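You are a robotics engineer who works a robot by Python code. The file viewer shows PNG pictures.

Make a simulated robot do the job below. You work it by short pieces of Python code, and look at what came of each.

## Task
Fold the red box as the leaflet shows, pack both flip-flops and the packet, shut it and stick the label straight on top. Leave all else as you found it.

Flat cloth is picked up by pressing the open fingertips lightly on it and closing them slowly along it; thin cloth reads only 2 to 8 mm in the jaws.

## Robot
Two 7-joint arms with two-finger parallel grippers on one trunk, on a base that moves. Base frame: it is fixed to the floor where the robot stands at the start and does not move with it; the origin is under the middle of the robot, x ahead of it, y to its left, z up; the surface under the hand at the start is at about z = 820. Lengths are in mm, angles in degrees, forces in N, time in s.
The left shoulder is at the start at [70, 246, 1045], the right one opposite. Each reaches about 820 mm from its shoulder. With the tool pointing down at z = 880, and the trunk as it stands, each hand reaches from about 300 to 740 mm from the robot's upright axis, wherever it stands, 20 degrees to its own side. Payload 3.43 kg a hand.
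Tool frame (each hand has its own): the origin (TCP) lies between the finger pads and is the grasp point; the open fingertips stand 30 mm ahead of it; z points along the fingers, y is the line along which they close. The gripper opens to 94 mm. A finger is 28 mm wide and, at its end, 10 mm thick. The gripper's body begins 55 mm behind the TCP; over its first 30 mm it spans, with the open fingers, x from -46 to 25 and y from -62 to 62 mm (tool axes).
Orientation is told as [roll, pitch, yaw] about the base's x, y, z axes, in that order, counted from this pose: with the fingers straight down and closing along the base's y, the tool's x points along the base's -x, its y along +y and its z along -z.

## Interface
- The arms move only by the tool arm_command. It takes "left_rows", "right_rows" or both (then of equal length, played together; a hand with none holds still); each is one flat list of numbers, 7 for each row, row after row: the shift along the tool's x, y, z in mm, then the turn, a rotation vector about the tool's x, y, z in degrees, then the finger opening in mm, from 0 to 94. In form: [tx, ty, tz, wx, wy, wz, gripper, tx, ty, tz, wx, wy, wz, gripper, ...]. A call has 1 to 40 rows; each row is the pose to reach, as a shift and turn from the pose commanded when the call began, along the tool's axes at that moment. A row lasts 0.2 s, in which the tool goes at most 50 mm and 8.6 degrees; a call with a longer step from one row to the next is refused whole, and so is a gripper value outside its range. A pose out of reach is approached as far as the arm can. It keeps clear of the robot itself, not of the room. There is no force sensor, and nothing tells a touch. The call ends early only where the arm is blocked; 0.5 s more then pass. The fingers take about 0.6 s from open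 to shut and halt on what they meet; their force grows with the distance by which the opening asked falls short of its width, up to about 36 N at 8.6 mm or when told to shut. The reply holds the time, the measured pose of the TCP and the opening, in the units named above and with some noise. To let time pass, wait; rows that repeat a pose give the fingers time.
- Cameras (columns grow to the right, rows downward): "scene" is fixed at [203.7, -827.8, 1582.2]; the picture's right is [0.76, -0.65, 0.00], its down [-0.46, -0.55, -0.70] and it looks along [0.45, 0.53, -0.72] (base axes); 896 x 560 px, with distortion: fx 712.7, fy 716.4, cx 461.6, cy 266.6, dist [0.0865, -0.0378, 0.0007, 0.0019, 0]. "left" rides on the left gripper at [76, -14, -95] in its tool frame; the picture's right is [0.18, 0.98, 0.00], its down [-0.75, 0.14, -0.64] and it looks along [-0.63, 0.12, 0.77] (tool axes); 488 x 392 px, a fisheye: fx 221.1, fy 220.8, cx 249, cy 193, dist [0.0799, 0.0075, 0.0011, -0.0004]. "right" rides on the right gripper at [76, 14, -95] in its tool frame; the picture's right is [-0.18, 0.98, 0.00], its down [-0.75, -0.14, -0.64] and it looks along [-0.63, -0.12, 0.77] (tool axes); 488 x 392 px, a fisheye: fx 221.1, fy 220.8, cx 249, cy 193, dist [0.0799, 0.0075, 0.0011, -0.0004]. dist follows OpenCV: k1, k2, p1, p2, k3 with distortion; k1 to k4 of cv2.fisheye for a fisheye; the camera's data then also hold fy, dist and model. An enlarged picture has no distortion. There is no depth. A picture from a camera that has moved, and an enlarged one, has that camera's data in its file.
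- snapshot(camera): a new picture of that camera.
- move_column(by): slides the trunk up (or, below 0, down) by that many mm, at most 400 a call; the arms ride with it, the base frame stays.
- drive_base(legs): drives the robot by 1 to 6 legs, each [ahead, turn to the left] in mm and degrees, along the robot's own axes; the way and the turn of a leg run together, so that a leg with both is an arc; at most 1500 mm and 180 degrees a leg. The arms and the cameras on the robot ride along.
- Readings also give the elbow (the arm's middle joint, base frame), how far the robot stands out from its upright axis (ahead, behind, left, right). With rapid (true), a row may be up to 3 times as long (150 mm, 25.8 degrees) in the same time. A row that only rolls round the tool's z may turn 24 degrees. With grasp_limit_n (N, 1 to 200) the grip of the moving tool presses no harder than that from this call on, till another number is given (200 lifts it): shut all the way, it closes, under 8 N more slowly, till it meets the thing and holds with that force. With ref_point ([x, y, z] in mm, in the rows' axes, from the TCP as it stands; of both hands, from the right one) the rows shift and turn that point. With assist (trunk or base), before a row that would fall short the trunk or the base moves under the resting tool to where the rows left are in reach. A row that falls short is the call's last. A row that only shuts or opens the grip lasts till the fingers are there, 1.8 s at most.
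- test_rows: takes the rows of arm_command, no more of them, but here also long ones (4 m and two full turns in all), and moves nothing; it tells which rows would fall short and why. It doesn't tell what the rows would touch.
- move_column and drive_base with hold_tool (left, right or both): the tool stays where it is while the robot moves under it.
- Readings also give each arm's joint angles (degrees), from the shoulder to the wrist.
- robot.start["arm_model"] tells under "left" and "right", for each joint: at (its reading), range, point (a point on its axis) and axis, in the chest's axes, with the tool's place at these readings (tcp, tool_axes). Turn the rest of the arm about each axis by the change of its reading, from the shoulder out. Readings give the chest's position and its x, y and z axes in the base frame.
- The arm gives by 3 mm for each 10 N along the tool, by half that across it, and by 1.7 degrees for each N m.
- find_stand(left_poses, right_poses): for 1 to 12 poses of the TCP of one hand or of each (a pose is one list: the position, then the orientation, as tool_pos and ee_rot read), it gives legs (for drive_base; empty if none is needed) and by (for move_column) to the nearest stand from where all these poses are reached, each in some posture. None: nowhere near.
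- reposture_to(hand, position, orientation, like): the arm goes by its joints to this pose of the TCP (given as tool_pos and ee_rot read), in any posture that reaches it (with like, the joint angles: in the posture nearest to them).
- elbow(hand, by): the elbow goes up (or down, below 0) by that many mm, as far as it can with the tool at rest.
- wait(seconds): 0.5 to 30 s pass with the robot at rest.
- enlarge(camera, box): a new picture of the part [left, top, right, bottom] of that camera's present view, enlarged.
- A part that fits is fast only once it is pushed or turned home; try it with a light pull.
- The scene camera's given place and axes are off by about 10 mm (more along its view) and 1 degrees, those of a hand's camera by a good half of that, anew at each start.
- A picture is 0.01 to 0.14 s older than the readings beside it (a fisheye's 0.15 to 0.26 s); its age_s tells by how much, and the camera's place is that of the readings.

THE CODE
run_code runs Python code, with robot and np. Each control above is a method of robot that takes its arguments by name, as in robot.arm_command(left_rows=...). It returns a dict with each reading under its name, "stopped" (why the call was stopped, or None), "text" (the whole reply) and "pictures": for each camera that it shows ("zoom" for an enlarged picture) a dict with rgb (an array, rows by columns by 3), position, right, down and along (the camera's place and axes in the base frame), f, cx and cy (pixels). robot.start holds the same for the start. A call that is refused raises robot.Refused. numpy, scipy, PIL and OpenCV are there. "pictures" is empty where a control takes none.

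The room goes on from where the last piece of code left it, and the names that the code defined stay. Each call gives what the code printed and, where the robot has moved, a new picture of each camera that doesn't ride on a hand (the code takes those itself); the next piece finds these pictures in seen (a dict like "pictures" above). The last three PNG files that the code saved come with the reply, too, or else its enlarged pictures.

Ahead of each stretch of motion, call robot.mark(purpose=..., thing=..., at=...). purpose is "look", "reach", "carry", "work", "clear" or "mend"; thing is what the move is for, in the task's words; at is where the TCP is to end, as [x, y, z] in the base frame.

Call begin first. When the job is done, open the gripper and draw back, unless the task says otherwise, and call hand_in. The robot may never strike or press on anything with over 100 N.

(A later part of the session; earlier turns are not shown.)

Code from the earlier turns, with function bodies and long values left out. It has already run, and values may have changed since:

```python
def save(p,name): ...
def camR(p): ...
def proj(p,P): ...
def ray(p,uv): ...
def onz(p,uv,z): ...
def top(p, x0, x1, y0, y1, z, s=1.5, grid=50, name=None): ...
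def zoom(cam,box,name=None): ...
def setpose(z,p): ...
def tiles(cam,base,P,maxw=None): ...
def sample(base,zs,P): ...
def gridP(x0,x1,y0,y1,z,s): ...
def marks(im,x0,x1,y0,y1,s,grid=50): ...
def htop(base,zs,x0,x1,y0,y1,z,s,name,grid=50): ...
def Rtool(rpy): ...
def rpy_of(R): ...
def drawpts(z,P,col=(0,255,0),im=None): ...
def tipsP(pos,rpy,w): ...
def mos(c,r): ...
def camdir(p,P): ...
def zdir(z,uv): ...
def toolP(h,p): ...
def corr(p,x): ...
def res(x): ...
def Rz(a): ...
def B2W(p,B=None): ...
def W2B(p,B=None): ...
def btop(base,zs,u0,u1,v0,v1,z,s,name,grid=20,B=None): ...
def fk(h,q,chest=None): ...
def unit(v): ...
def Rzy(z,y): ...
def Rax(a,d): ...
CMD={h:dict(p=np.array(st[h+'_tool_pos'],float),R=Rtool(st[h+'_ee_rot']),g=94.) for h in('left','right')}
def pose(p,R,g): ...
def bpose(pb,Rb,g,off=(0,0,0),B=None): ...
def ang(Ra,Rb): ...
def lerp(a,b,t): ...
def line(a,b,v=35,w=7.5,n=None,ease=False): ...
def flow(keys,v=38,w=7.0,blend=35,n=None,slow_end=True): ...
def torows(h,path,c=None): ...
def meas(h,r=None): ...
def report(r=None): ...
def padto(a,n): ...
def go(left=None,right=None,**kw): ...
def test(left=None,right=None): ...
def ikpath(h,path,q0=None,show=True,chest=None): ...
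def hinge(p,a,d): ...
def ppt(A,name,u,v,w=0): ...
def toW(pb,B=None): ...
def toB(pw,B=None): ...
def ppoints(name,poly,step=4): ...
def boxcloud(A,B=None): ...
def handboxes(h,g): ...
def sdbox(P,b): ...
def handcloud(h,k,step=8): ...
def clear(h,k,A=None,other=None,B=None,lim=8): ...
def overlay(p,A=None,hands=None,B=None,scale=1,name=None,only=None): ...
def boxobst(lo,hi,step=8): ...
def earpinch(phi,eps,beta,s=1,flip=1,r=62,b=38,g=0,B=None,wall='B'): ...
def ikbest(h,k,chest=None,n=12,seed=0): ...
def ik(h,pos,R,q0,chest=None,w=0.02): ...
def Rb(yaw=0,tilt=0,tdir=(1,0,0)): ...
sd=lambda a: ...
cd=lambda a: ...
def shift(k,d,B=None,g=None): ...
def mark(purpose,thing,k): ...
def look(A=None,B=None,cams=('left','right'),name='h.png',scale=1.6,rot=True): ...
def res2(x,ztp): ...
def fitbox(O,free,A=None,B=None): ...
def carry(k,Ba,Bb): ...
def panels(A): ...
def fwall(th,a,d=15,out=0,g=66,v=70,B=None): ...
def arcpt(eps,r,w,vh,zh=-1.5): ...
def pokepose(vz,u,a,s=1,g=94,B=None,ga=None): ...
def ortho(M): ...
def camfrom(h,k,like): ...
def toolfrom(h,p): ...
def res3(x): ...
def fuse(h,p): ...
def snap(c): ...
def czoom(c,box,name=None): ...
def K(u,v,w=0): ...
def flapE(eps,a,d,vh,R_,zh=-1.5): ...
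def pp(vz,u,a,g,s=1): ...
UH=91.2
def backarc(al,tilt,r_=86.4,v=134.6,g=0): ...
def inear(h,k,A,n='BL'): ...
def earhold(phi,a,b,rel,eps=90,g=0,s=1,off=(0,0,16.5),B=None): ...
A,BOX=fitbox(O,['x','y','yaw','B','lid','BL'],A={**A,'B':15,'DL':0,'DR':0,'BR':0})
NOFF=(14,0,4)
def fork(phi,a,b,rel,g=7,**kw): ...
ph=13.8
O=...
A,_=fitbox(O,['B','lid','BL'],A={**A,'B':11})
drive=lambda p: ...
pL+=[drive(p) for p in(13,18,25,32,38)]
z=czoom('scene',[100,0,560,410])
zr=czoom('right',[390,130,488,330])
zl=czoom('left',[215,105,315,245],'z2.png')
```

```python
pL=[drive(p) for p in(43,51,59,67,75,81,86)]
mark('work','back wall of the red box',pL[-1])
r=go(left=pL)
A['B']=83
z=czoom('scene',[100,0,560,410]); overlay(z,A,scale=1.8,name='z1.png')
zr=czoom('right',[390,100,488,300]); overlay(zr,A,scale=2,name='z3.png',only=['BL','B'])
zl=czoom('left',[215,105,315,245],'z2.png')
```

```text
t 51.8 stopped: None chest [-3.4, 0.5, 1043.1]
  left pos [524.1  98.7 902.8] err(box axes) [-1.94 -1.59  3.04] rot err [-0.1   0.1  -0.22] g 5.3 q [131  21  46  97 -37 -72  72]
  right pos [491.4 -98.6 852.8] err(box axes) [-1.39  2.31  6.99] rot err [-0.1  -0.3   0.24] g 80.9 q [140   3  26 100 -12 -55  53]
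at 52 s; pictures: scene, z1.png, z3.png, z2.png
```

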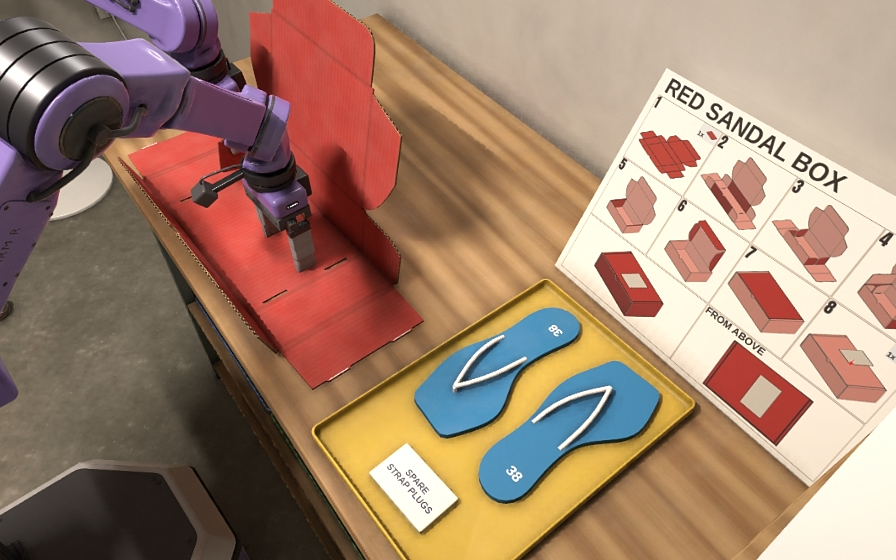

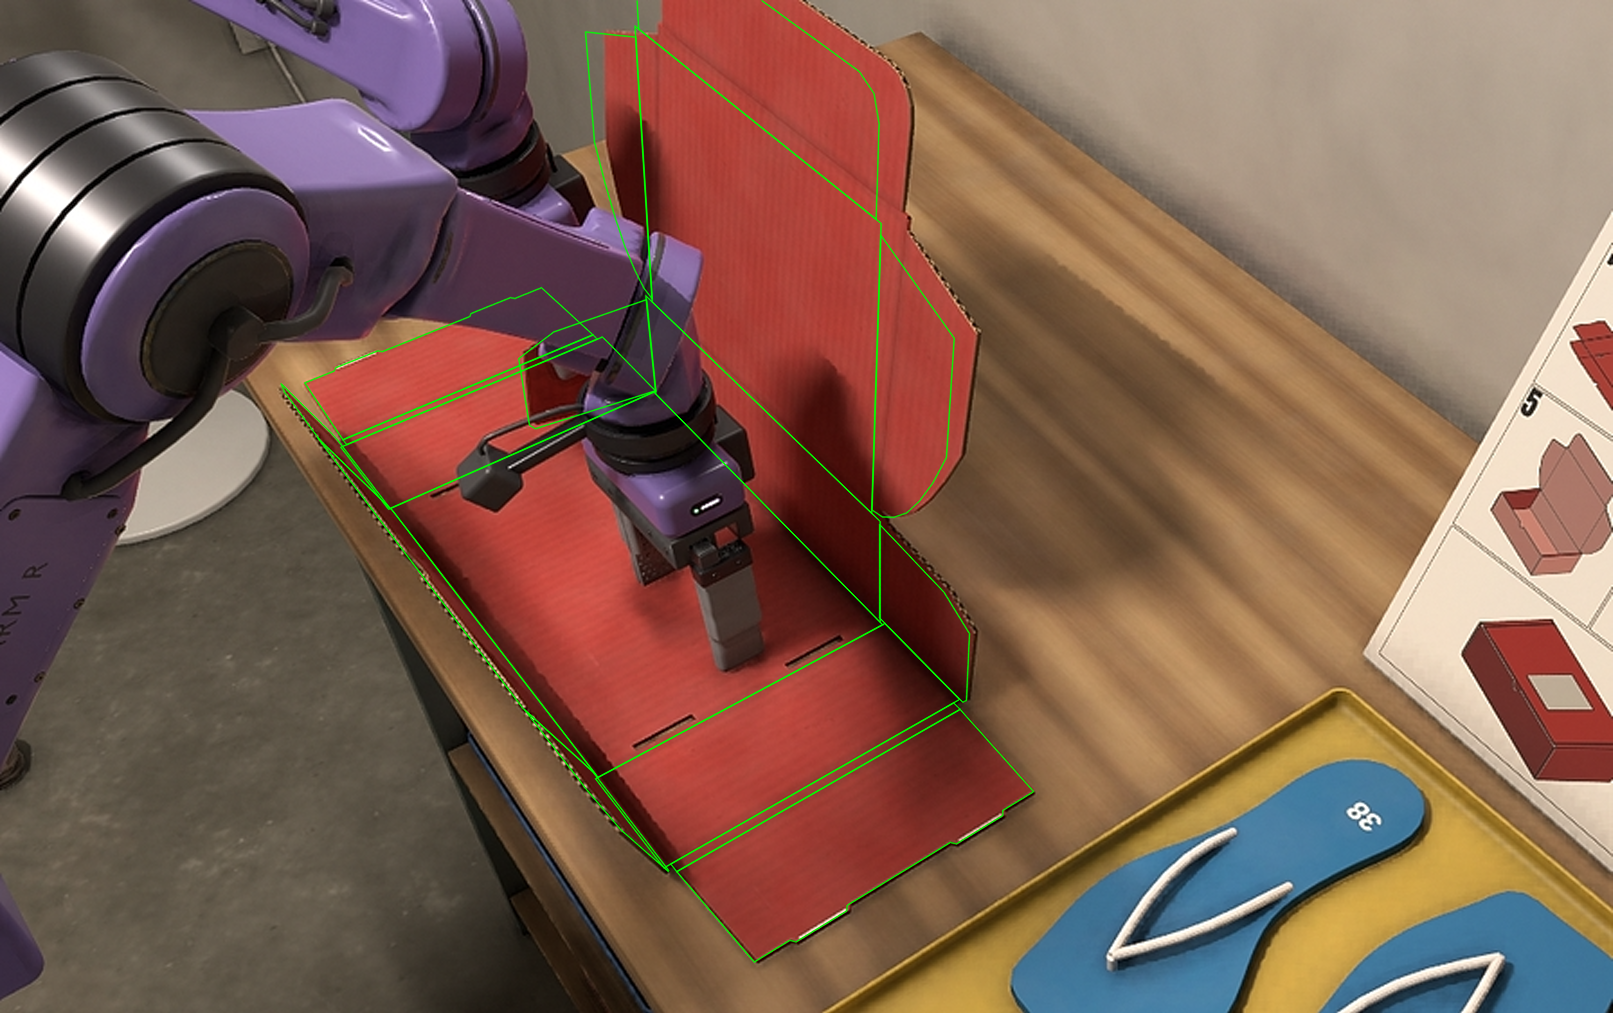

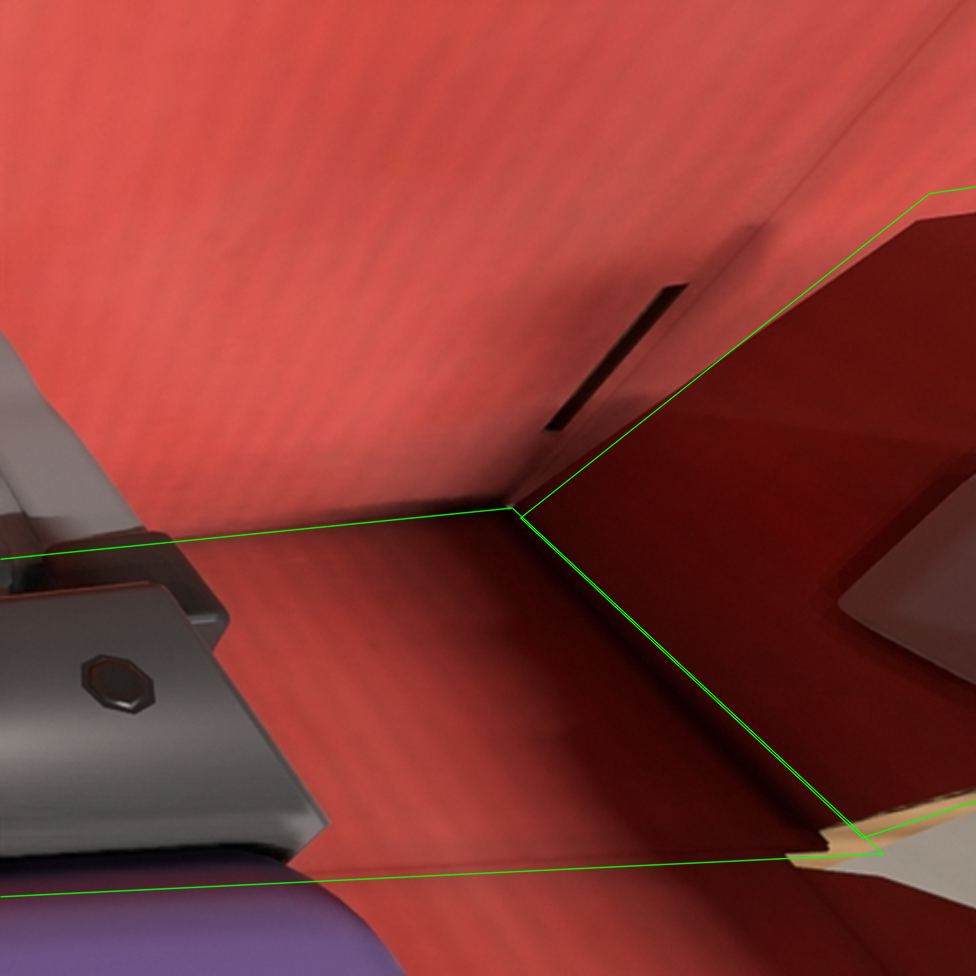

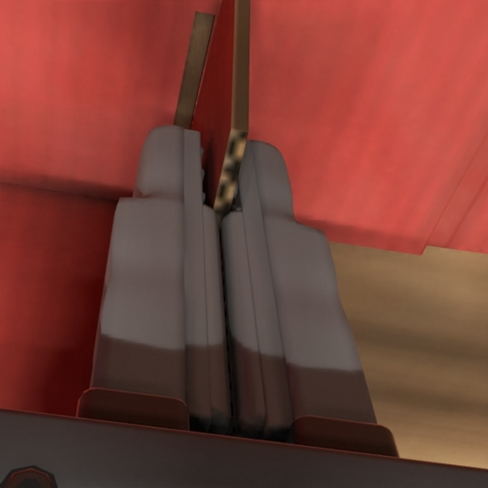

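```python
O=[(z,1.8,(976,331),'DR',K(318,-193.5)),(z,1.8,(606,33),'DL',K(318,193.5)),(z,1.8,(906,216),'lid',K(347.5,-127.5)),
(z,1.8,(974,631),'BR',K(149.5,-223.5)),(z,1.8,(883,521),'B',K(167.5,-136)),(zr,2,(916,220),'BL',K(95,220)),(zl,1,(231,130),'BL',K(149.5,223.5))]
A,_=fitbox(O,['B','lid','BL'],A={**A,'B':80})
print(inear('left',meas('left'),A)); print(inear('left',CMD['left'],A))
def touch(h,A,pn,pt,Rbx,g,nrm=-1,parts=('tip+','tip-','mid+','mid-'),off=(0,0,30),gap=0):
    """hand with tool point off over panel point pt, moved along the panel's normal (nrm=-1: outer side) till it just touches"""
    T,poly=panels(A)[pn]; n=T[:3,:3]@[0,0,nrm]; p0=ppt(A,pn,pt[0],pt[1],-1.5)
    C=toW(ppoints(pn,poly)@T[:3,:3].T+T[:3,3]); HB=handboxes(h,g); lo,hi=0,70
    def d(s):
        k=bpose(p0+n*s,Rbx,g,off=off); Q=(C-k['p'])@k['R']; return min(sdbox(Q,HB[m]).min() for m in parts)-1.5
    s=70
    while s>-5 and d(s)>0: s-=2
    lo,hi=s,s+2
    for _ in range(8):
        m_=(lo+hi)/2
        if d(m_)>0: hi=m_
        else: lo=m_
    return bpose(p0+n*(hi+gap),Rbx,g,off=off)
def Rlean(tu,tv,yaw=0):
    """fingers lean by tu toward +u and tv toward +v"""
    d=np.array([np.tan(np.radians(tu)),np.tan(np.radians(tv)),-1.]); z_=unit(d)
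    return Rzy(z_,Rz(yaw)@[0,1,0]) if yaw else Rzy(z_,[0,1,0])
A1={**A,'B':86,'BL':90}
seqB=[(0,0,30),(15,0,29),(32,1,26),(50,3,21),(68,5,16),(86,8,11),(104,11,6),(120,13,3),(134,15,0),(145,16,0)]
earB=[touch('right',{**A1,'BR':e},'BR',(91.2+32,-(134.4+66)),Rlean(tu,tv),0) for e,tu,tv in seqB]
for k,(e,_,_) in zip(earB,seqB): print(e,toB(k['p']+k['R']@[0,0,30]),clear('right',k,{**A1,'BR':e},other=CMD['left'],lim=12))
```

```text
{'B': np.float64(80.3), 'lid': np.float64(-2.9), 'BL': np.float64(91.9)} res [0.22 2.6  0.46 0.49 1.63 1.46 0.91]
{'P': array([59.17, 54.26, -1.12]), 'tipnear': array([68.67, 37.29, -1.46]), 'tipfar': array([41.88, 45.38, -0.48]), 'railnear': array([74.26, 62.76, -1.69]), 'railfar': array([51.29, 69.69, -0.85])}
{'P': array([56.66, 51.59, -2.67]), 'tipnear': array([66.14, 34.61, -2.98]), 'tipfar': array([39.36, 42.74, -2.1 ]), 'railnear': array([71.77, 60.07, -3.16]), 'railfar': array([48.81, 67.04, -2.41])}
0 [ 114.69 -200.4    30.42] [(0.1, 'mid+', 'BR'), (0.6, 'mid-', 'BR'), (2.8, 'tip+', 'BR'), (3.1, 'tip-', 'BR')]
15 [  96.07 -203.43   31.72] [(0.1, 'mid+', 'BR'), (1.8, 'tip+', 'BR'), (4.0, 'mid-', 'BR'), (4.3, 'tip-', 'BR')]
32 [  75.08 -200.73   33.19] [(0.1, 'mid+', 'BR'), (0.3, 'tip+', 'BR'), (5.2, 'tip-', 'BR'), (7.7, 'mid-', 'BR'), (8.3, 'rail', 'DR'), (10.8, 'body', 'DR')]
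50 [  55.19 -191.4    34.58] [(0.1, 'mid+', 'BR'), (0.1, 'tip+', 'BR'), (7.5, 'tip-', 'BR'), (10.7, 'pack', 'DR'), (11.1, 'mid-', 'BR')]
68 [  38.91 -175.35   35.72] [(0.1, 'mid+', 'BR'), (1.1, 'tip+', 'BR'), (9.6, 'tip-', 'BR')]
86 [  28.74 -153.58   36.43] [(0.1, 'mid+', 'BR'), (1.1, 'tip+', 'BR'), (11.1, 'tip-', 'BR')]
104 [  25.48 -134.58   36.66] [(0.1, 'mid+', 'BR'), (1.5, 'tip+', 'BR'), (10.8, 'tip-', 'BR')]
120 [  27.06 -117.52   36.55] [(0.1, 'mid+', 'BR'), (1.2, 'tip+', 'BR'), (9.3, 'tip-', 'BR')]
134 [  33.19 -101.81   36.12] [(0.1, 'tip+', 'BR'), (0.5, 'mid+', 'BR'), (6.8, 'tip-', 'BR'), (11.2, 'mid-', 'BR')]
145 [ 40.28 -91.03  35.62] [(0.1, 'tip+', 'BR'), (2.2, 'mid+', 'BR'), (5.5, 'tip-', 'BR'), (10.9, 'mid-', 'BR')]
at 52 s; pictures: none, as the robot has not moved
```

```python
def rotB(k,d,g=None):
    """turn a pose about the back crease by d degrees (raising)"""
    o=toW([UH,0,-1.5]); R=Rax(Rz(BOX['yaw'])@[0,-1,0],d); return pose(o+R@(k['p']-o),R@k['R'],k['g'] if g is None else g)
kL=rotB(CMD['left'],5.5)
def tipk(p,Rbx,g): return bpose(p,Rbx,g,off=(0,0,30))
r0=shift(CMD['right'],(-1,1.6,5)); r1=shift(CMD['right'],(-1,0,40),g=60)
keys=[r0,r1,tipk((45,-215,50),Rlean(0,20),10),tipk((100,-262,45),Rlean(0,30),0),tipk((130,-232,34),Rlean(0,30),0),shift(earB[0],(4,0,0))]
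way=[r0]+flow(keys,v=36,blend=30)
for k in way:
    c=clear('right',k,A1,other=kL,lim=10)
    if c: print(toB(k['p']+k['R']@[0,0,30]),c[:3])
print(len(way)); test(right=way+earB)
```

```text
[ 13.11 -65.28  -2.19] [(-2.2, 'tip+', 'floor'), (-2.2, 'tip-', 'floor'), (0.6, 'tip+', 'table')]
[ 118.69 -200.4    30.42] [(4.1, 'mid+', 'BR'), (4.5, 'mid-', 'BR'), (6.8, 'tip+', 'BR')]
12
every row is in reach
at 52 s; pictures: scene
```

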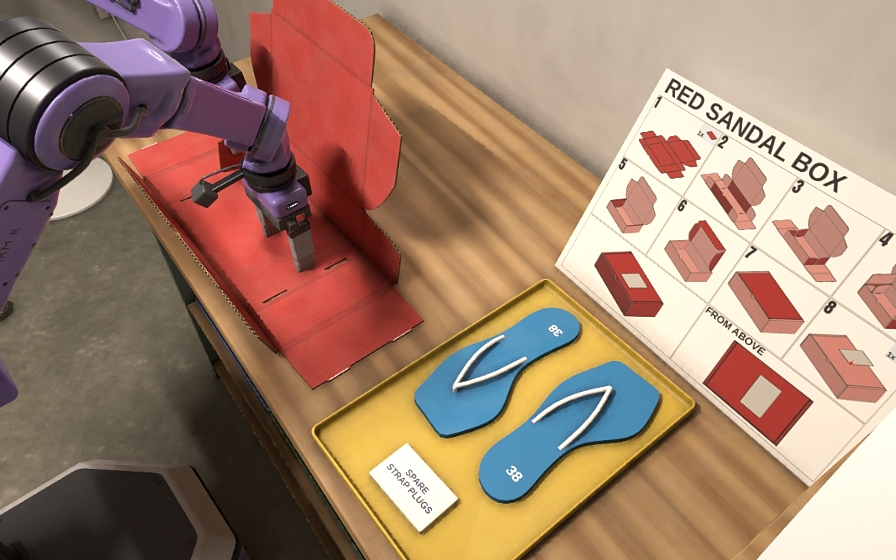

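```python
mark('work','back wall of the red box',kL)
r=go(left=[lerp(CMD['left'],kL,0.5),kL,pose(kL['p'],kL['R'],0)],grasp_limit_n=200)
way=[r0]+flow(keys,v=31,blend=30)
mark('reach','right rear ear of the red box',way[-1])
r=go(right=way)
A=A1
z=czoom('scene',[100,0,560,410]); overlay(z,A,scale=1.8,name='z1.png')
P1=look(A)
```

```text
t 53.1 stopped: None chest [-3.5, 0.5, 1043.1]
  left pos [515.7 100.9 897.7] err(box axes) [-3.13  0.38  3.03] rot err [-0.29 -0.1  -0.27] g 2.1 q [135  22  44 104 -46 -64  76]
  right pos [491.4 -98.5 852.8] err(box axes) [-1.4   2.41  6.99] rot err [-0.1  -0.3   0.24] g 80.9 q [140   3  26 100 -12 -55  53]
t 57.2 stopped: None chest [-1.9, -0.3, 1044.2]
  left pos [516.7  99.8 897.8] err(box axes) [-2.1  -0.69  3.13] rot err [-0.29 -0.1  -0.27] g 2.1 q [135  22  44 104 -46 -64  76]
  right pos [ 592.4 -253.3  879.1] err(box axes) [-0.7 -1.  -0.3] rot err [-0.   -0.2  -0.11] g 0.0 q [126  36  29  76   4 -71  20]
at 57 s; pictures: scene, z1.png, h.png
```

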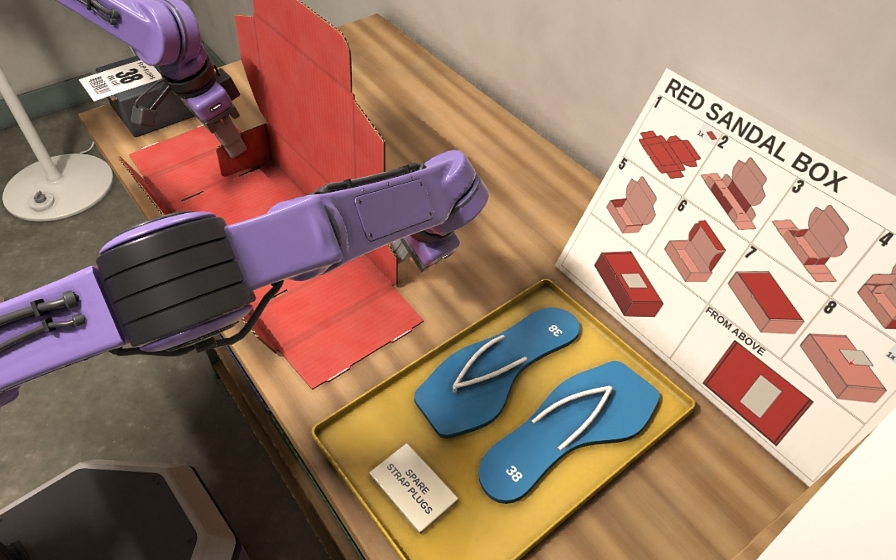

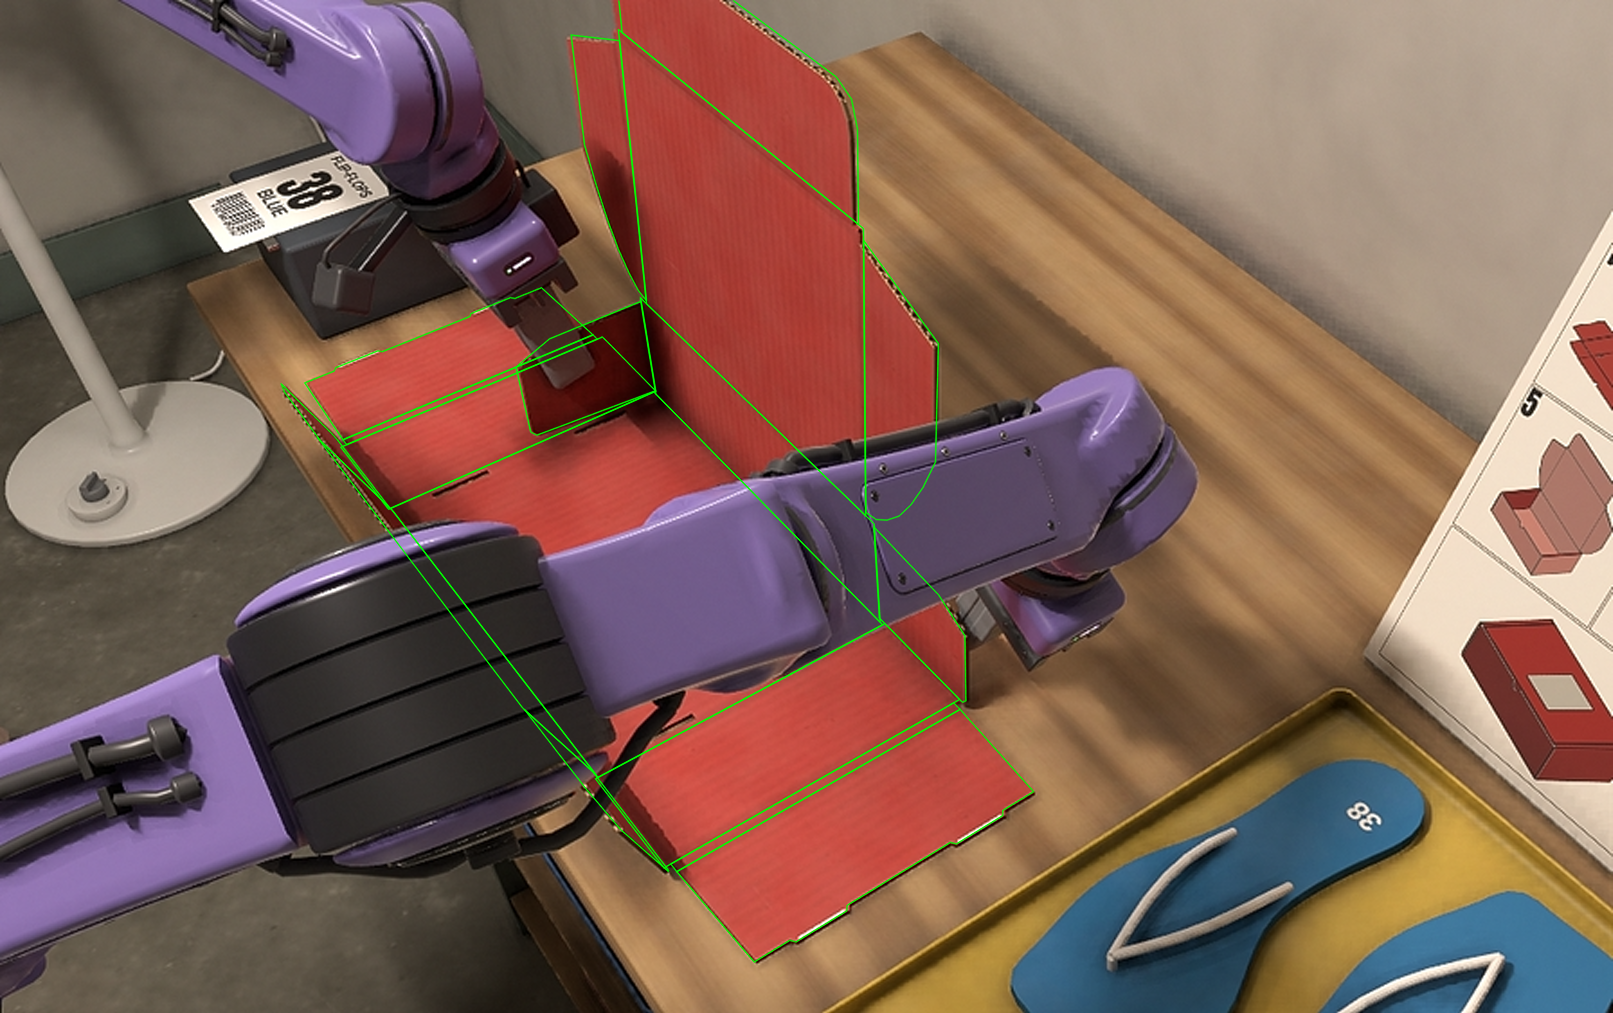

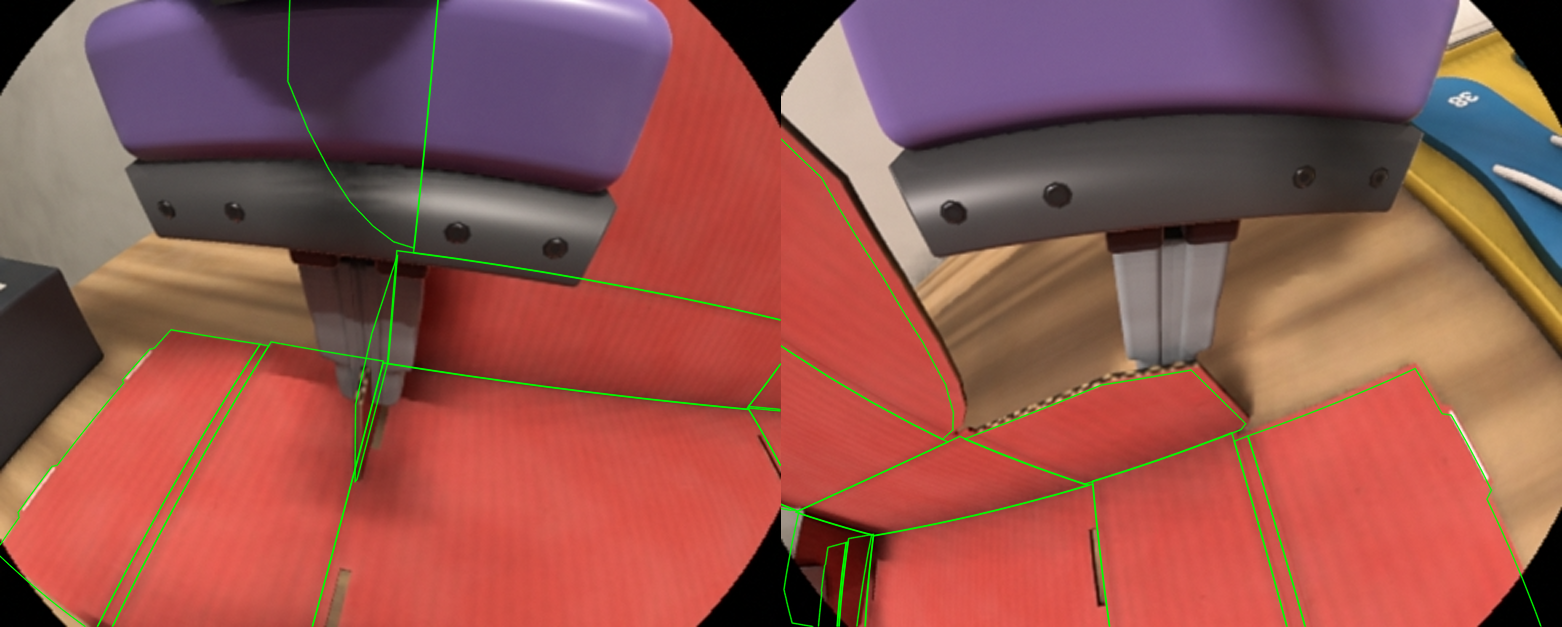

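```python
ZLAB=czoom('scene',[65,40,215,145],'z2.png')
mark('work','right rear ear of the red box',earB[-1])
r=go(right=earB)
A['BR']=145
z=czoom('scene',[100,0,560,410]); overlay(z,A,scale=1.8,name='z1.png')
P1=look(A)
```

```text
t 59.8 stopped: None chest [-0.2, -0.4, 1045.1]
  left pos [518.9 100.7 896. ] err(box axes) [0.08 0.27 1.33] rot err [-0.1  -0.4   0.37] g 2.1 q [135  22  44 104 -46 -63  77]
  right pos [ 510.  -125.1  888.4] err(box axes) [0.03 0.49 0.94] rot err [-0.   -0.1  -0.21] g 0.0 q [152   1  21 110 -21 -37  52]
at 60 s; pictures: scene, z2.png, z1.png, h.png
```

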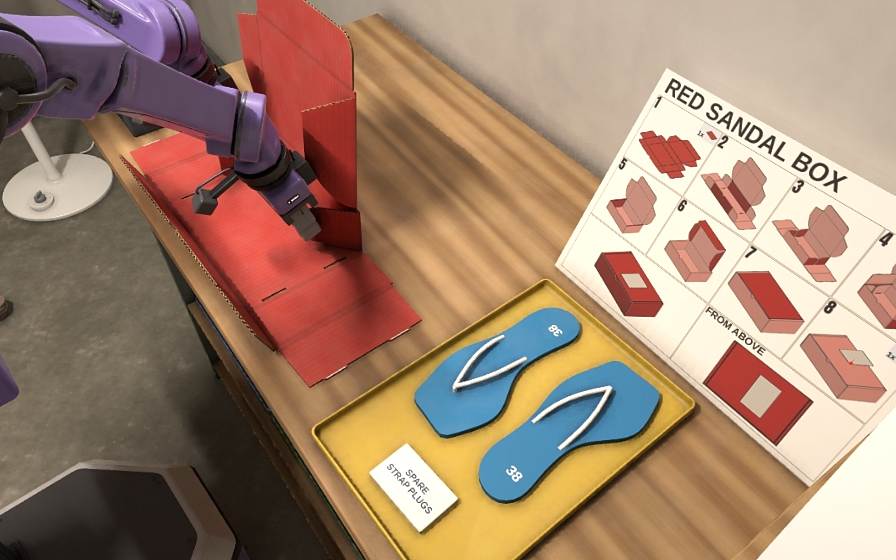

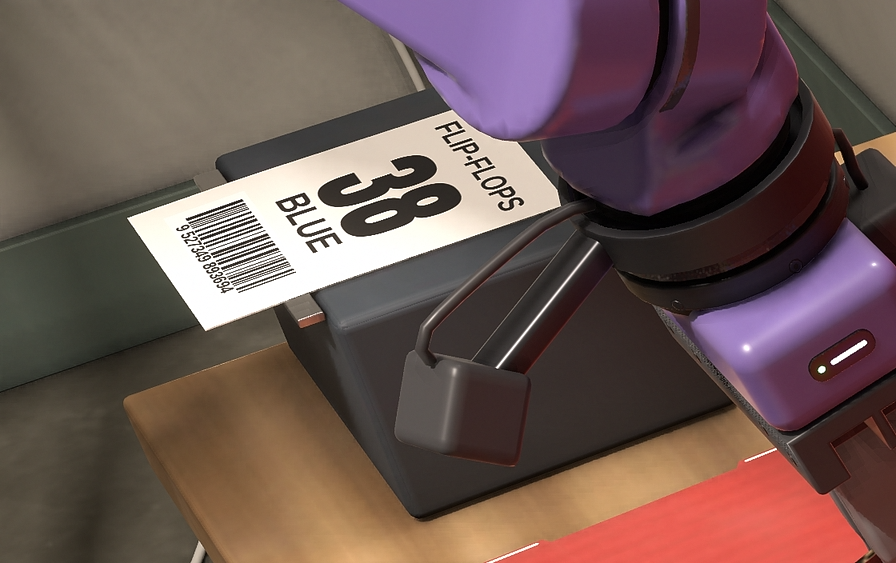

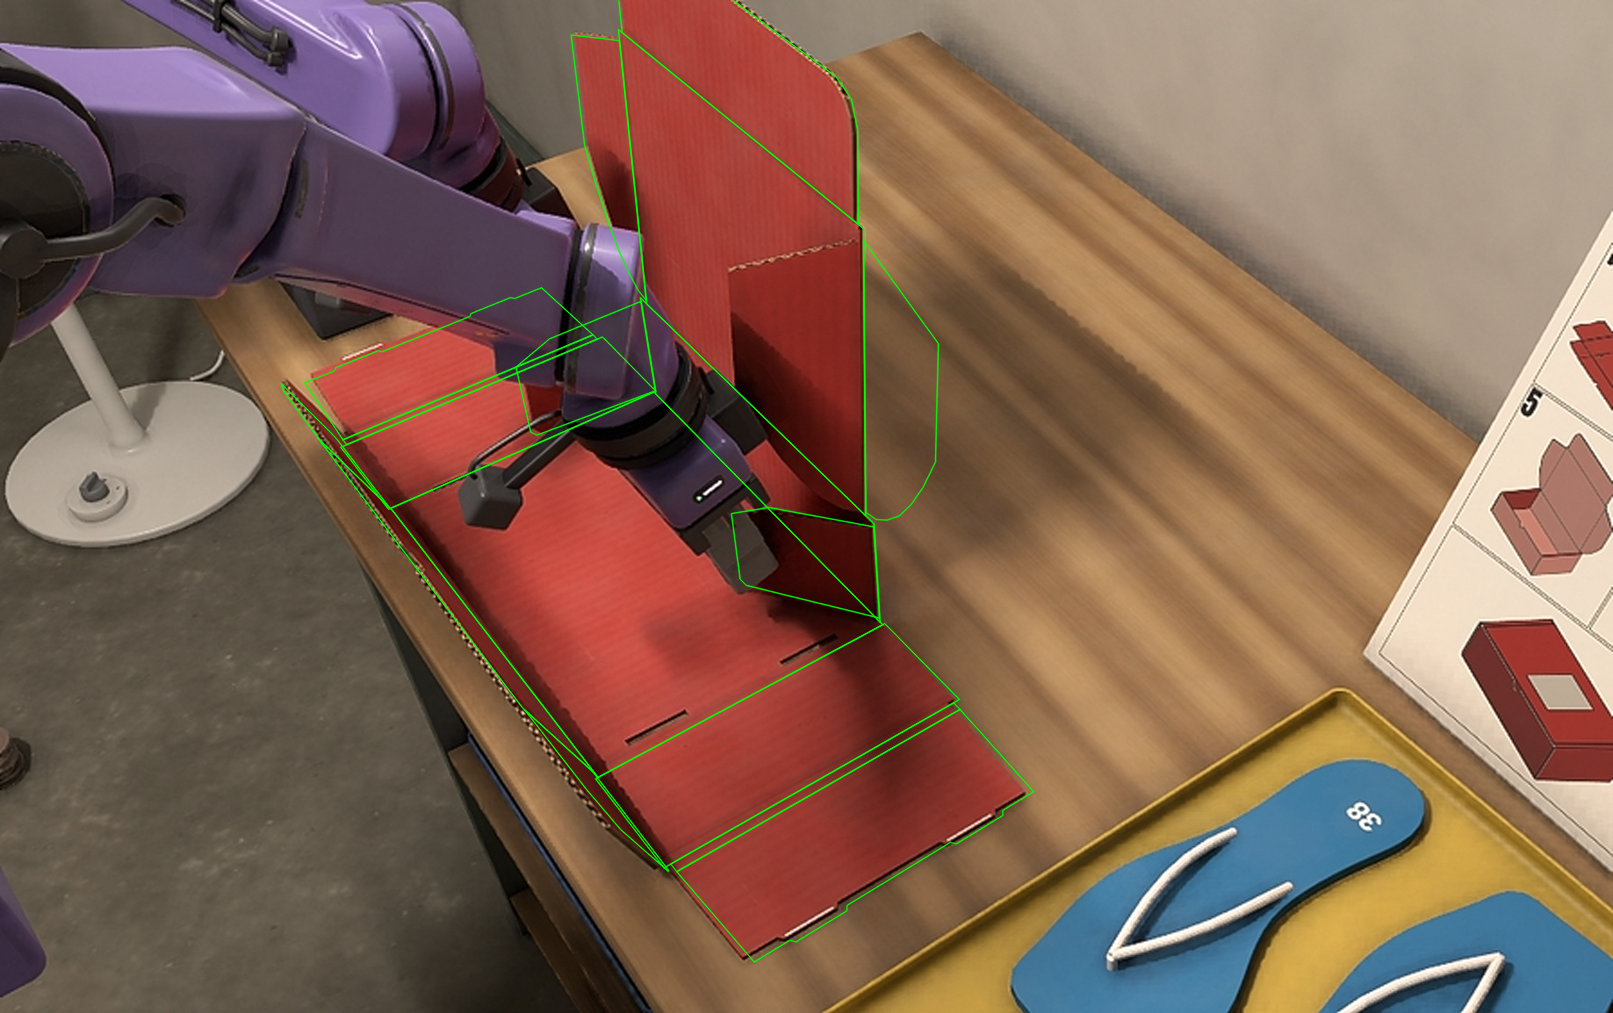

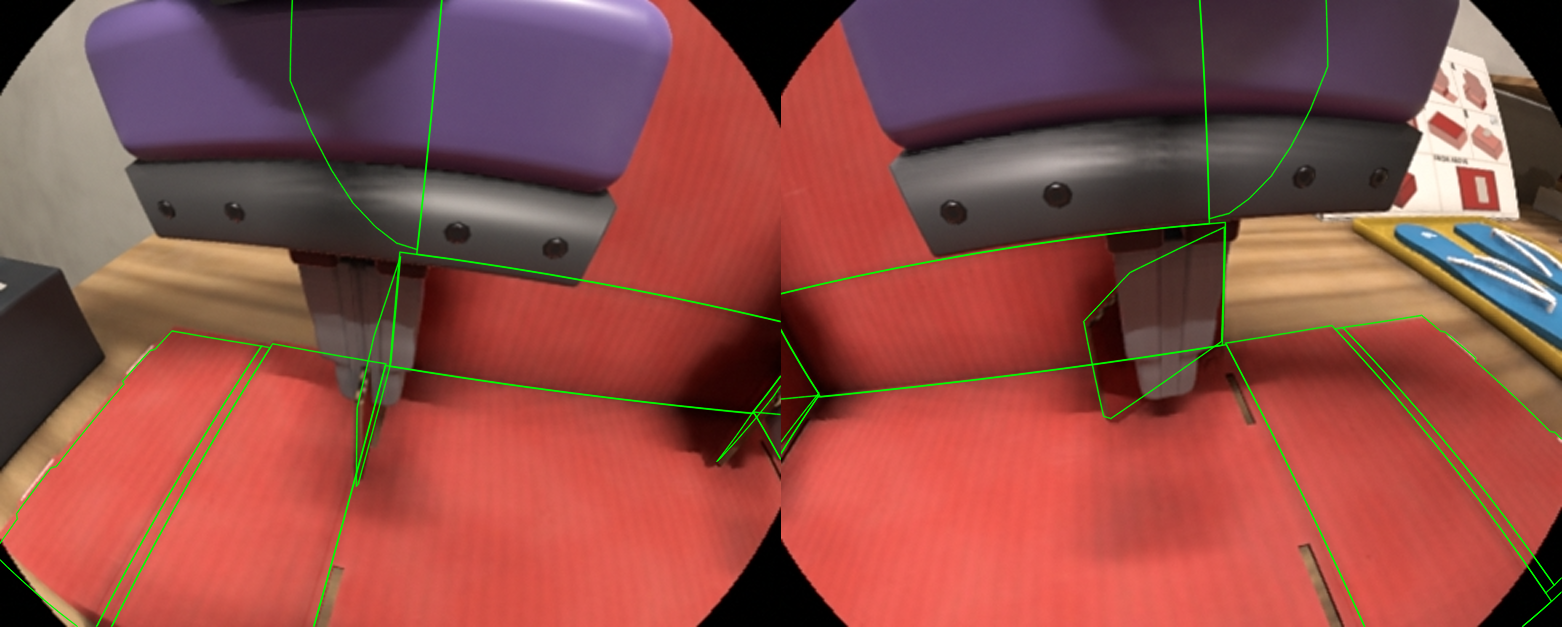

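```python
k1=tipk((0,-104,50),Rlean(20,0),0); k2=tipk((-8,-112,125),Rlean(40,0),0)
pR=flow([CMD['right'],k1,k2],v=28,blend=25)
for k in pR:
    c=clear('right',k,{**A,'BR':73,'DR':55},other=CMD['left'],lim=10)
    if c: print(c[:3])
mark('mend','right flap of the lid',k2)
r=go(right=pR)
A['BR']=73; A['DR']=55
z=czoom('scene',[100,0,560,410]); overlay(z,A,scale=1.8,name='z1.png')
P1=look(A)
```

```text
t 62.8 stopped: None chest [-0.1, -0.7, 1044.9]
  left pos [519.5  99.4 896.1] err(box axes) [ 0.71 -1.01  1.43] rot err [-0.19 -0.5   0.05] g 2.1 q [135  22  44 104 -46 -63  76]
  right pos [ 450.  -143.9  969.9] err(box axes) [-0.12  0.99 -1.08] rot err [-0.08 -0.1  -0.07] g 0.0 q [170  22  30 137 -78 -44 106]
at 63 s; pictures: scene, z1.png, h.png
```

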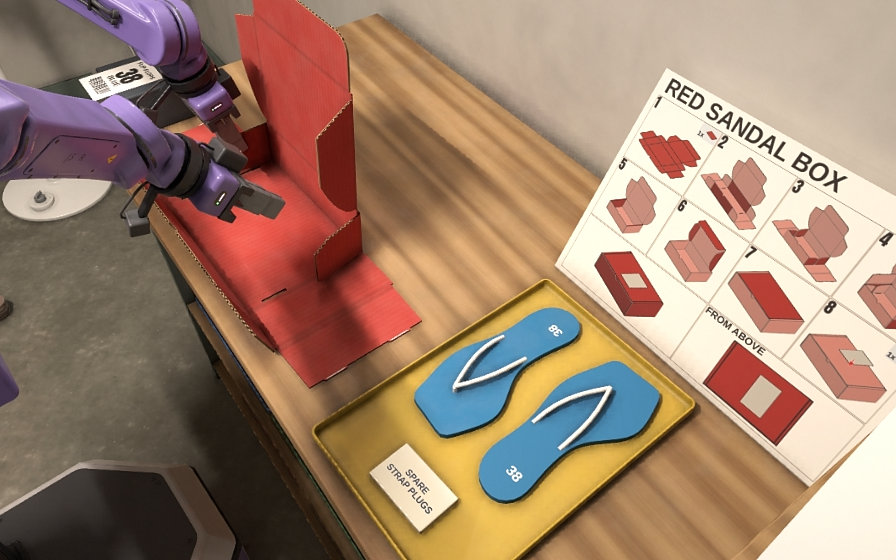

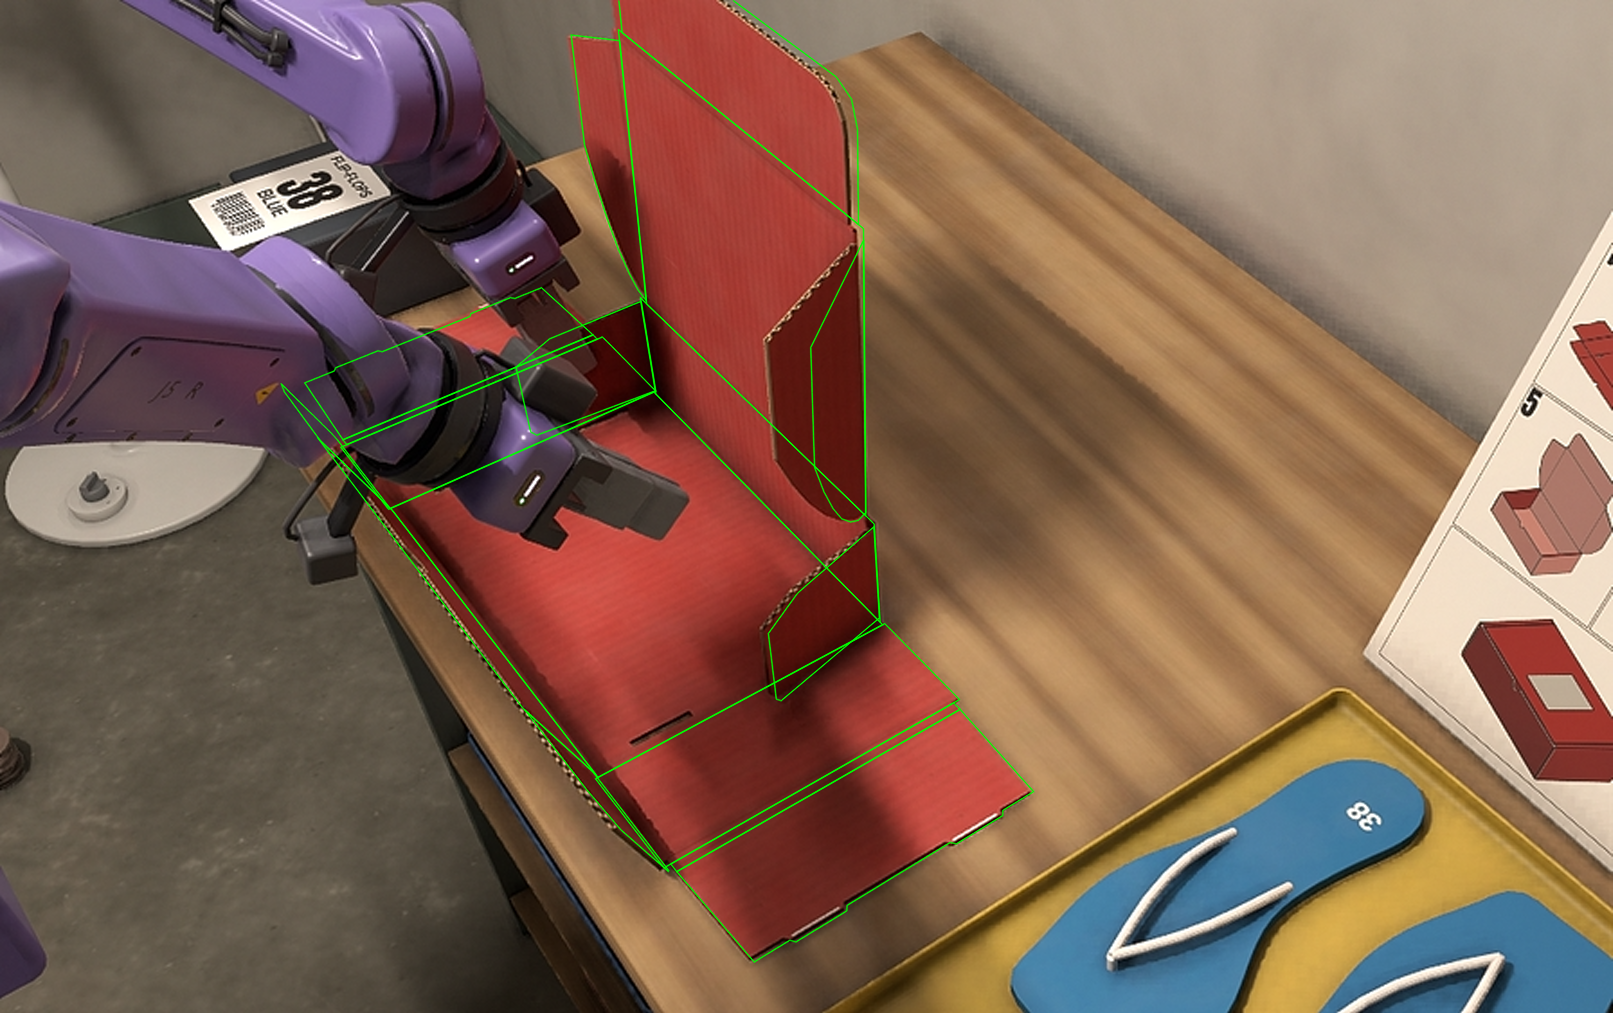

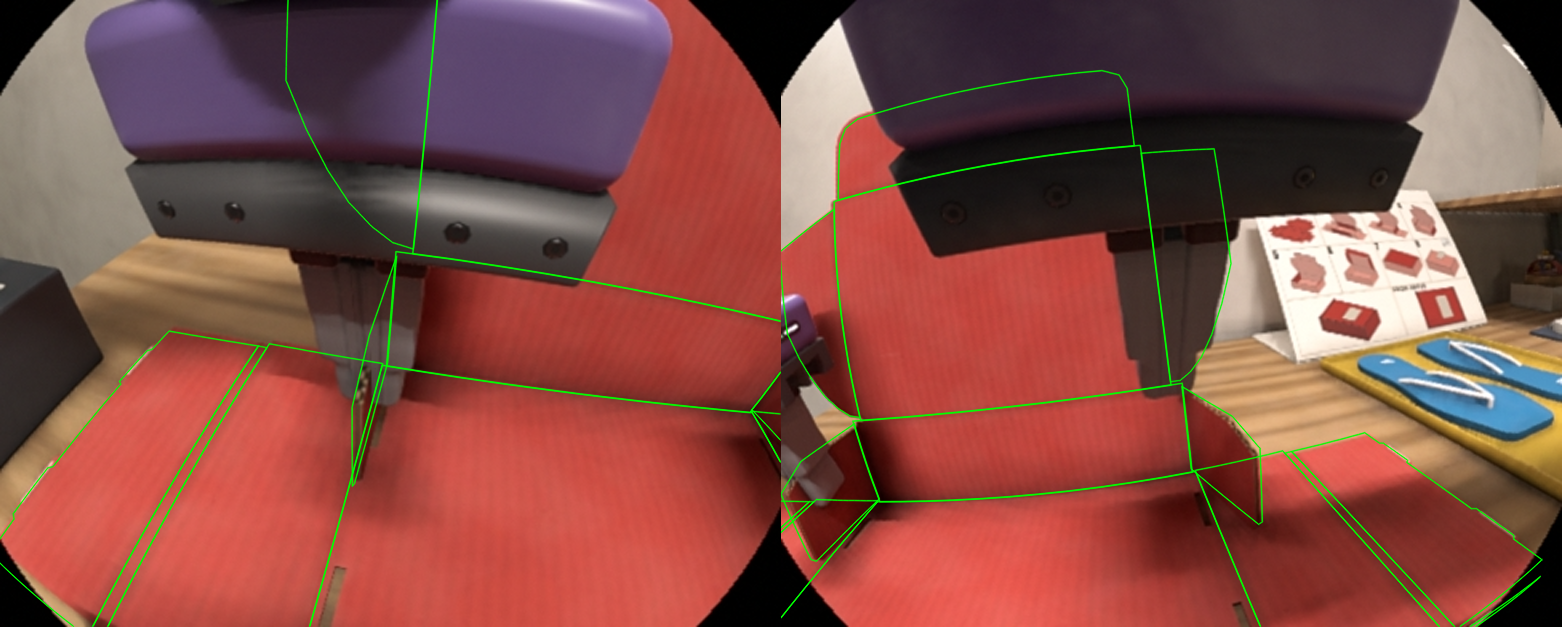

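```python
O=[(z,1.8,(753,957),'IR',K(-86.5,-294.5)),(z,1.8,(1030,791),'IR',K(86.5,-294.5)),(z,1.8,(766,340),'DR',K(318,-193.5)),(z,1.8,(571,38),'DL',K(318,193.5)),(z,1.8,(852,231),'lid',K(347.5,-127.5)),
(z,1.8,(762,628),'BR',K(149.5,-223.5)),(z,1.8,(872,524),'B',K(167.5,-136)),(z,1.8,(773,459),'DR',K(247,-193.5))]
A,BOX=fitbox(O,['x','y','yaw','B','lid','DR','BR'],A={**A,'DR':70})
seqD=[(72,50,-6),(55,50,-8),(38,50,-10),(20,52,-12),(3,54,-13),(-12,56,-13),(-25,57,-13),(-33,58,-13)]
pD=[touch('right',{**A,'DR':e},'DR',(246,-178),Rlean(tu,tv),0,nrm=1) for e,tu,tv in seqD]
for k,(e,_,_) in zip(pD,seqD): print(e,toB(k['p']+k['R']@[0,0,30]),clear('right',k,{**A,'DR':e},other=CMD['left'],lim=25)[:6])
pre=shift(pD[0],(-3,10,0))
way=flow([CMD['right'],shift(pre,(-35,8,5)),pre],v=25,blend=15)
for k in way: print(clear('right',k,A,other=CMD['left'],lim=12))
test(right=way+pD)
```

```text
{'x': np.float64(483.5), 'y': np.float64(-32.5), 'yaw': np.float64(-2.3), 'B': np.float64(87.0), 'lid': np.float64(-2.0), 'DR': np.float64(72.5), 'BR': np.float64(76.0)} res [1.45 1.13 0.7  2.44 0.43 1.05 1.05 1.  ]
72 [  49.78 -131.58  158.97] [(0.1, 'tip-', 'DR'), (2.5, 'mid-', 'DR'), (9.0, 'tip+', 'DR'), (16.4, 'mid+', 'DR')]
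55 [  53.62 -146.79  158.63] [(0.1, 'tip-', 'DR'), (6.7, 'tip+', 'DR'), (8.3, 'mid-', 'DR'), (19.6, 'mid+', 'DR')]
38 [  62.46 -160.75  157.86] [(0.1, 'tip-', 'DR'), (4.1, 'tip+', 'DR'), (13.0, 'mid-', 'DR'), (20.8, 'mid+', 'DR')]
20 [  76.64 -171.99  156.61] [(0.1, 'tip-', 'DR'), (1.6, 'tip+', 'DR'), (17.4, 'mid-', 'DR'), (20.9, 'mid+', 'DR')]
3 [  91.78 -177.53  155.28] [(0.1, 'tip+', 'DR'), (1.2, 'tip-', 'DR'), (19.9, 'mid+', 'DR'), (20.9, 'mid-', 'DR')]
-12 [ 104.17 -178.72  154.19] [(0.1, 'tip+', 'DR'), (2.6, 'tip-', 'DR'), (17.1, 'mid+', 'DR'), (21.9, 'mid-', 'DR')]
-25 [ 114.11 -177.73  153.32] [(0.1, 'tip+', 'DR'), (5.2, 'tip-', 'DR'), (14.6, 'mid+', 'DR'), (22.6, 'mid-', 'DR')]
-33 [ 121.6  -175.24  152.66] [(0.1, 'tip+', 'DR'), (5.4, 'tip-', 'DR'), (11.4, 'mid+', 'DR'), (21.0, 'mid-', 'DR')]
[]
[]
[]
[(9.8, 'tip-', 'DR')]
every row is in reach
at 63 s; pictures: scene
```

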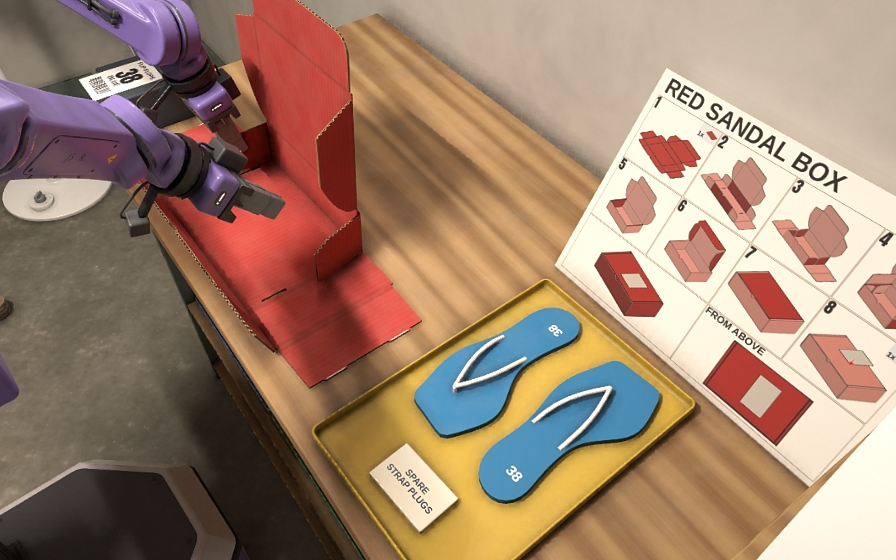

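```python
kL87=dict(CMD['left'])
kPin=shift(rotB(kL87,4.0),(0,0,-5))
A2={**A,'B':91}
pD=[touch('right',{**A2,'DR':e},'DR',(246,-178),Rlean(tu,tv),0,nrm=1) for e,tu,tv in seqD]
pre=shift(pD[0],(-3,10,0))
way=flow([CMD['right'],shift(pre,(-28,8,5)),pre],v=22,blend=15)
mark('mend','right flap of the lid',pD[-1])
r=go(left=line(kL87,kPin,n=3),right=way+pD)
A=A2; A['DR']=-33
z=czoom('scene',[100,0,560,410]); overlay(z,A,scale=1.8,name='z1.png')
P1=look(A)
```

```text
t 66.4 stopped: None chest [-2.2, -0.7, 1044.9]
  left pos [513.6  98.2 890.9] err(box axes) [-0.17 -2.44  5.68] rot err [-0.12 -1.3   0.34] g 2.1 q [137  22  42 109 -55 -58  82]
  right pos [ 560.3 -206.5  994.3] err(box axes) [-1.17  1.25  1.09] rot err [-0.07 -0.2   0.07] g 0.0 q [ 151   36   33  125 -107  -64  119]
at 66 s; pictures: scene, z1.png, h.png
```

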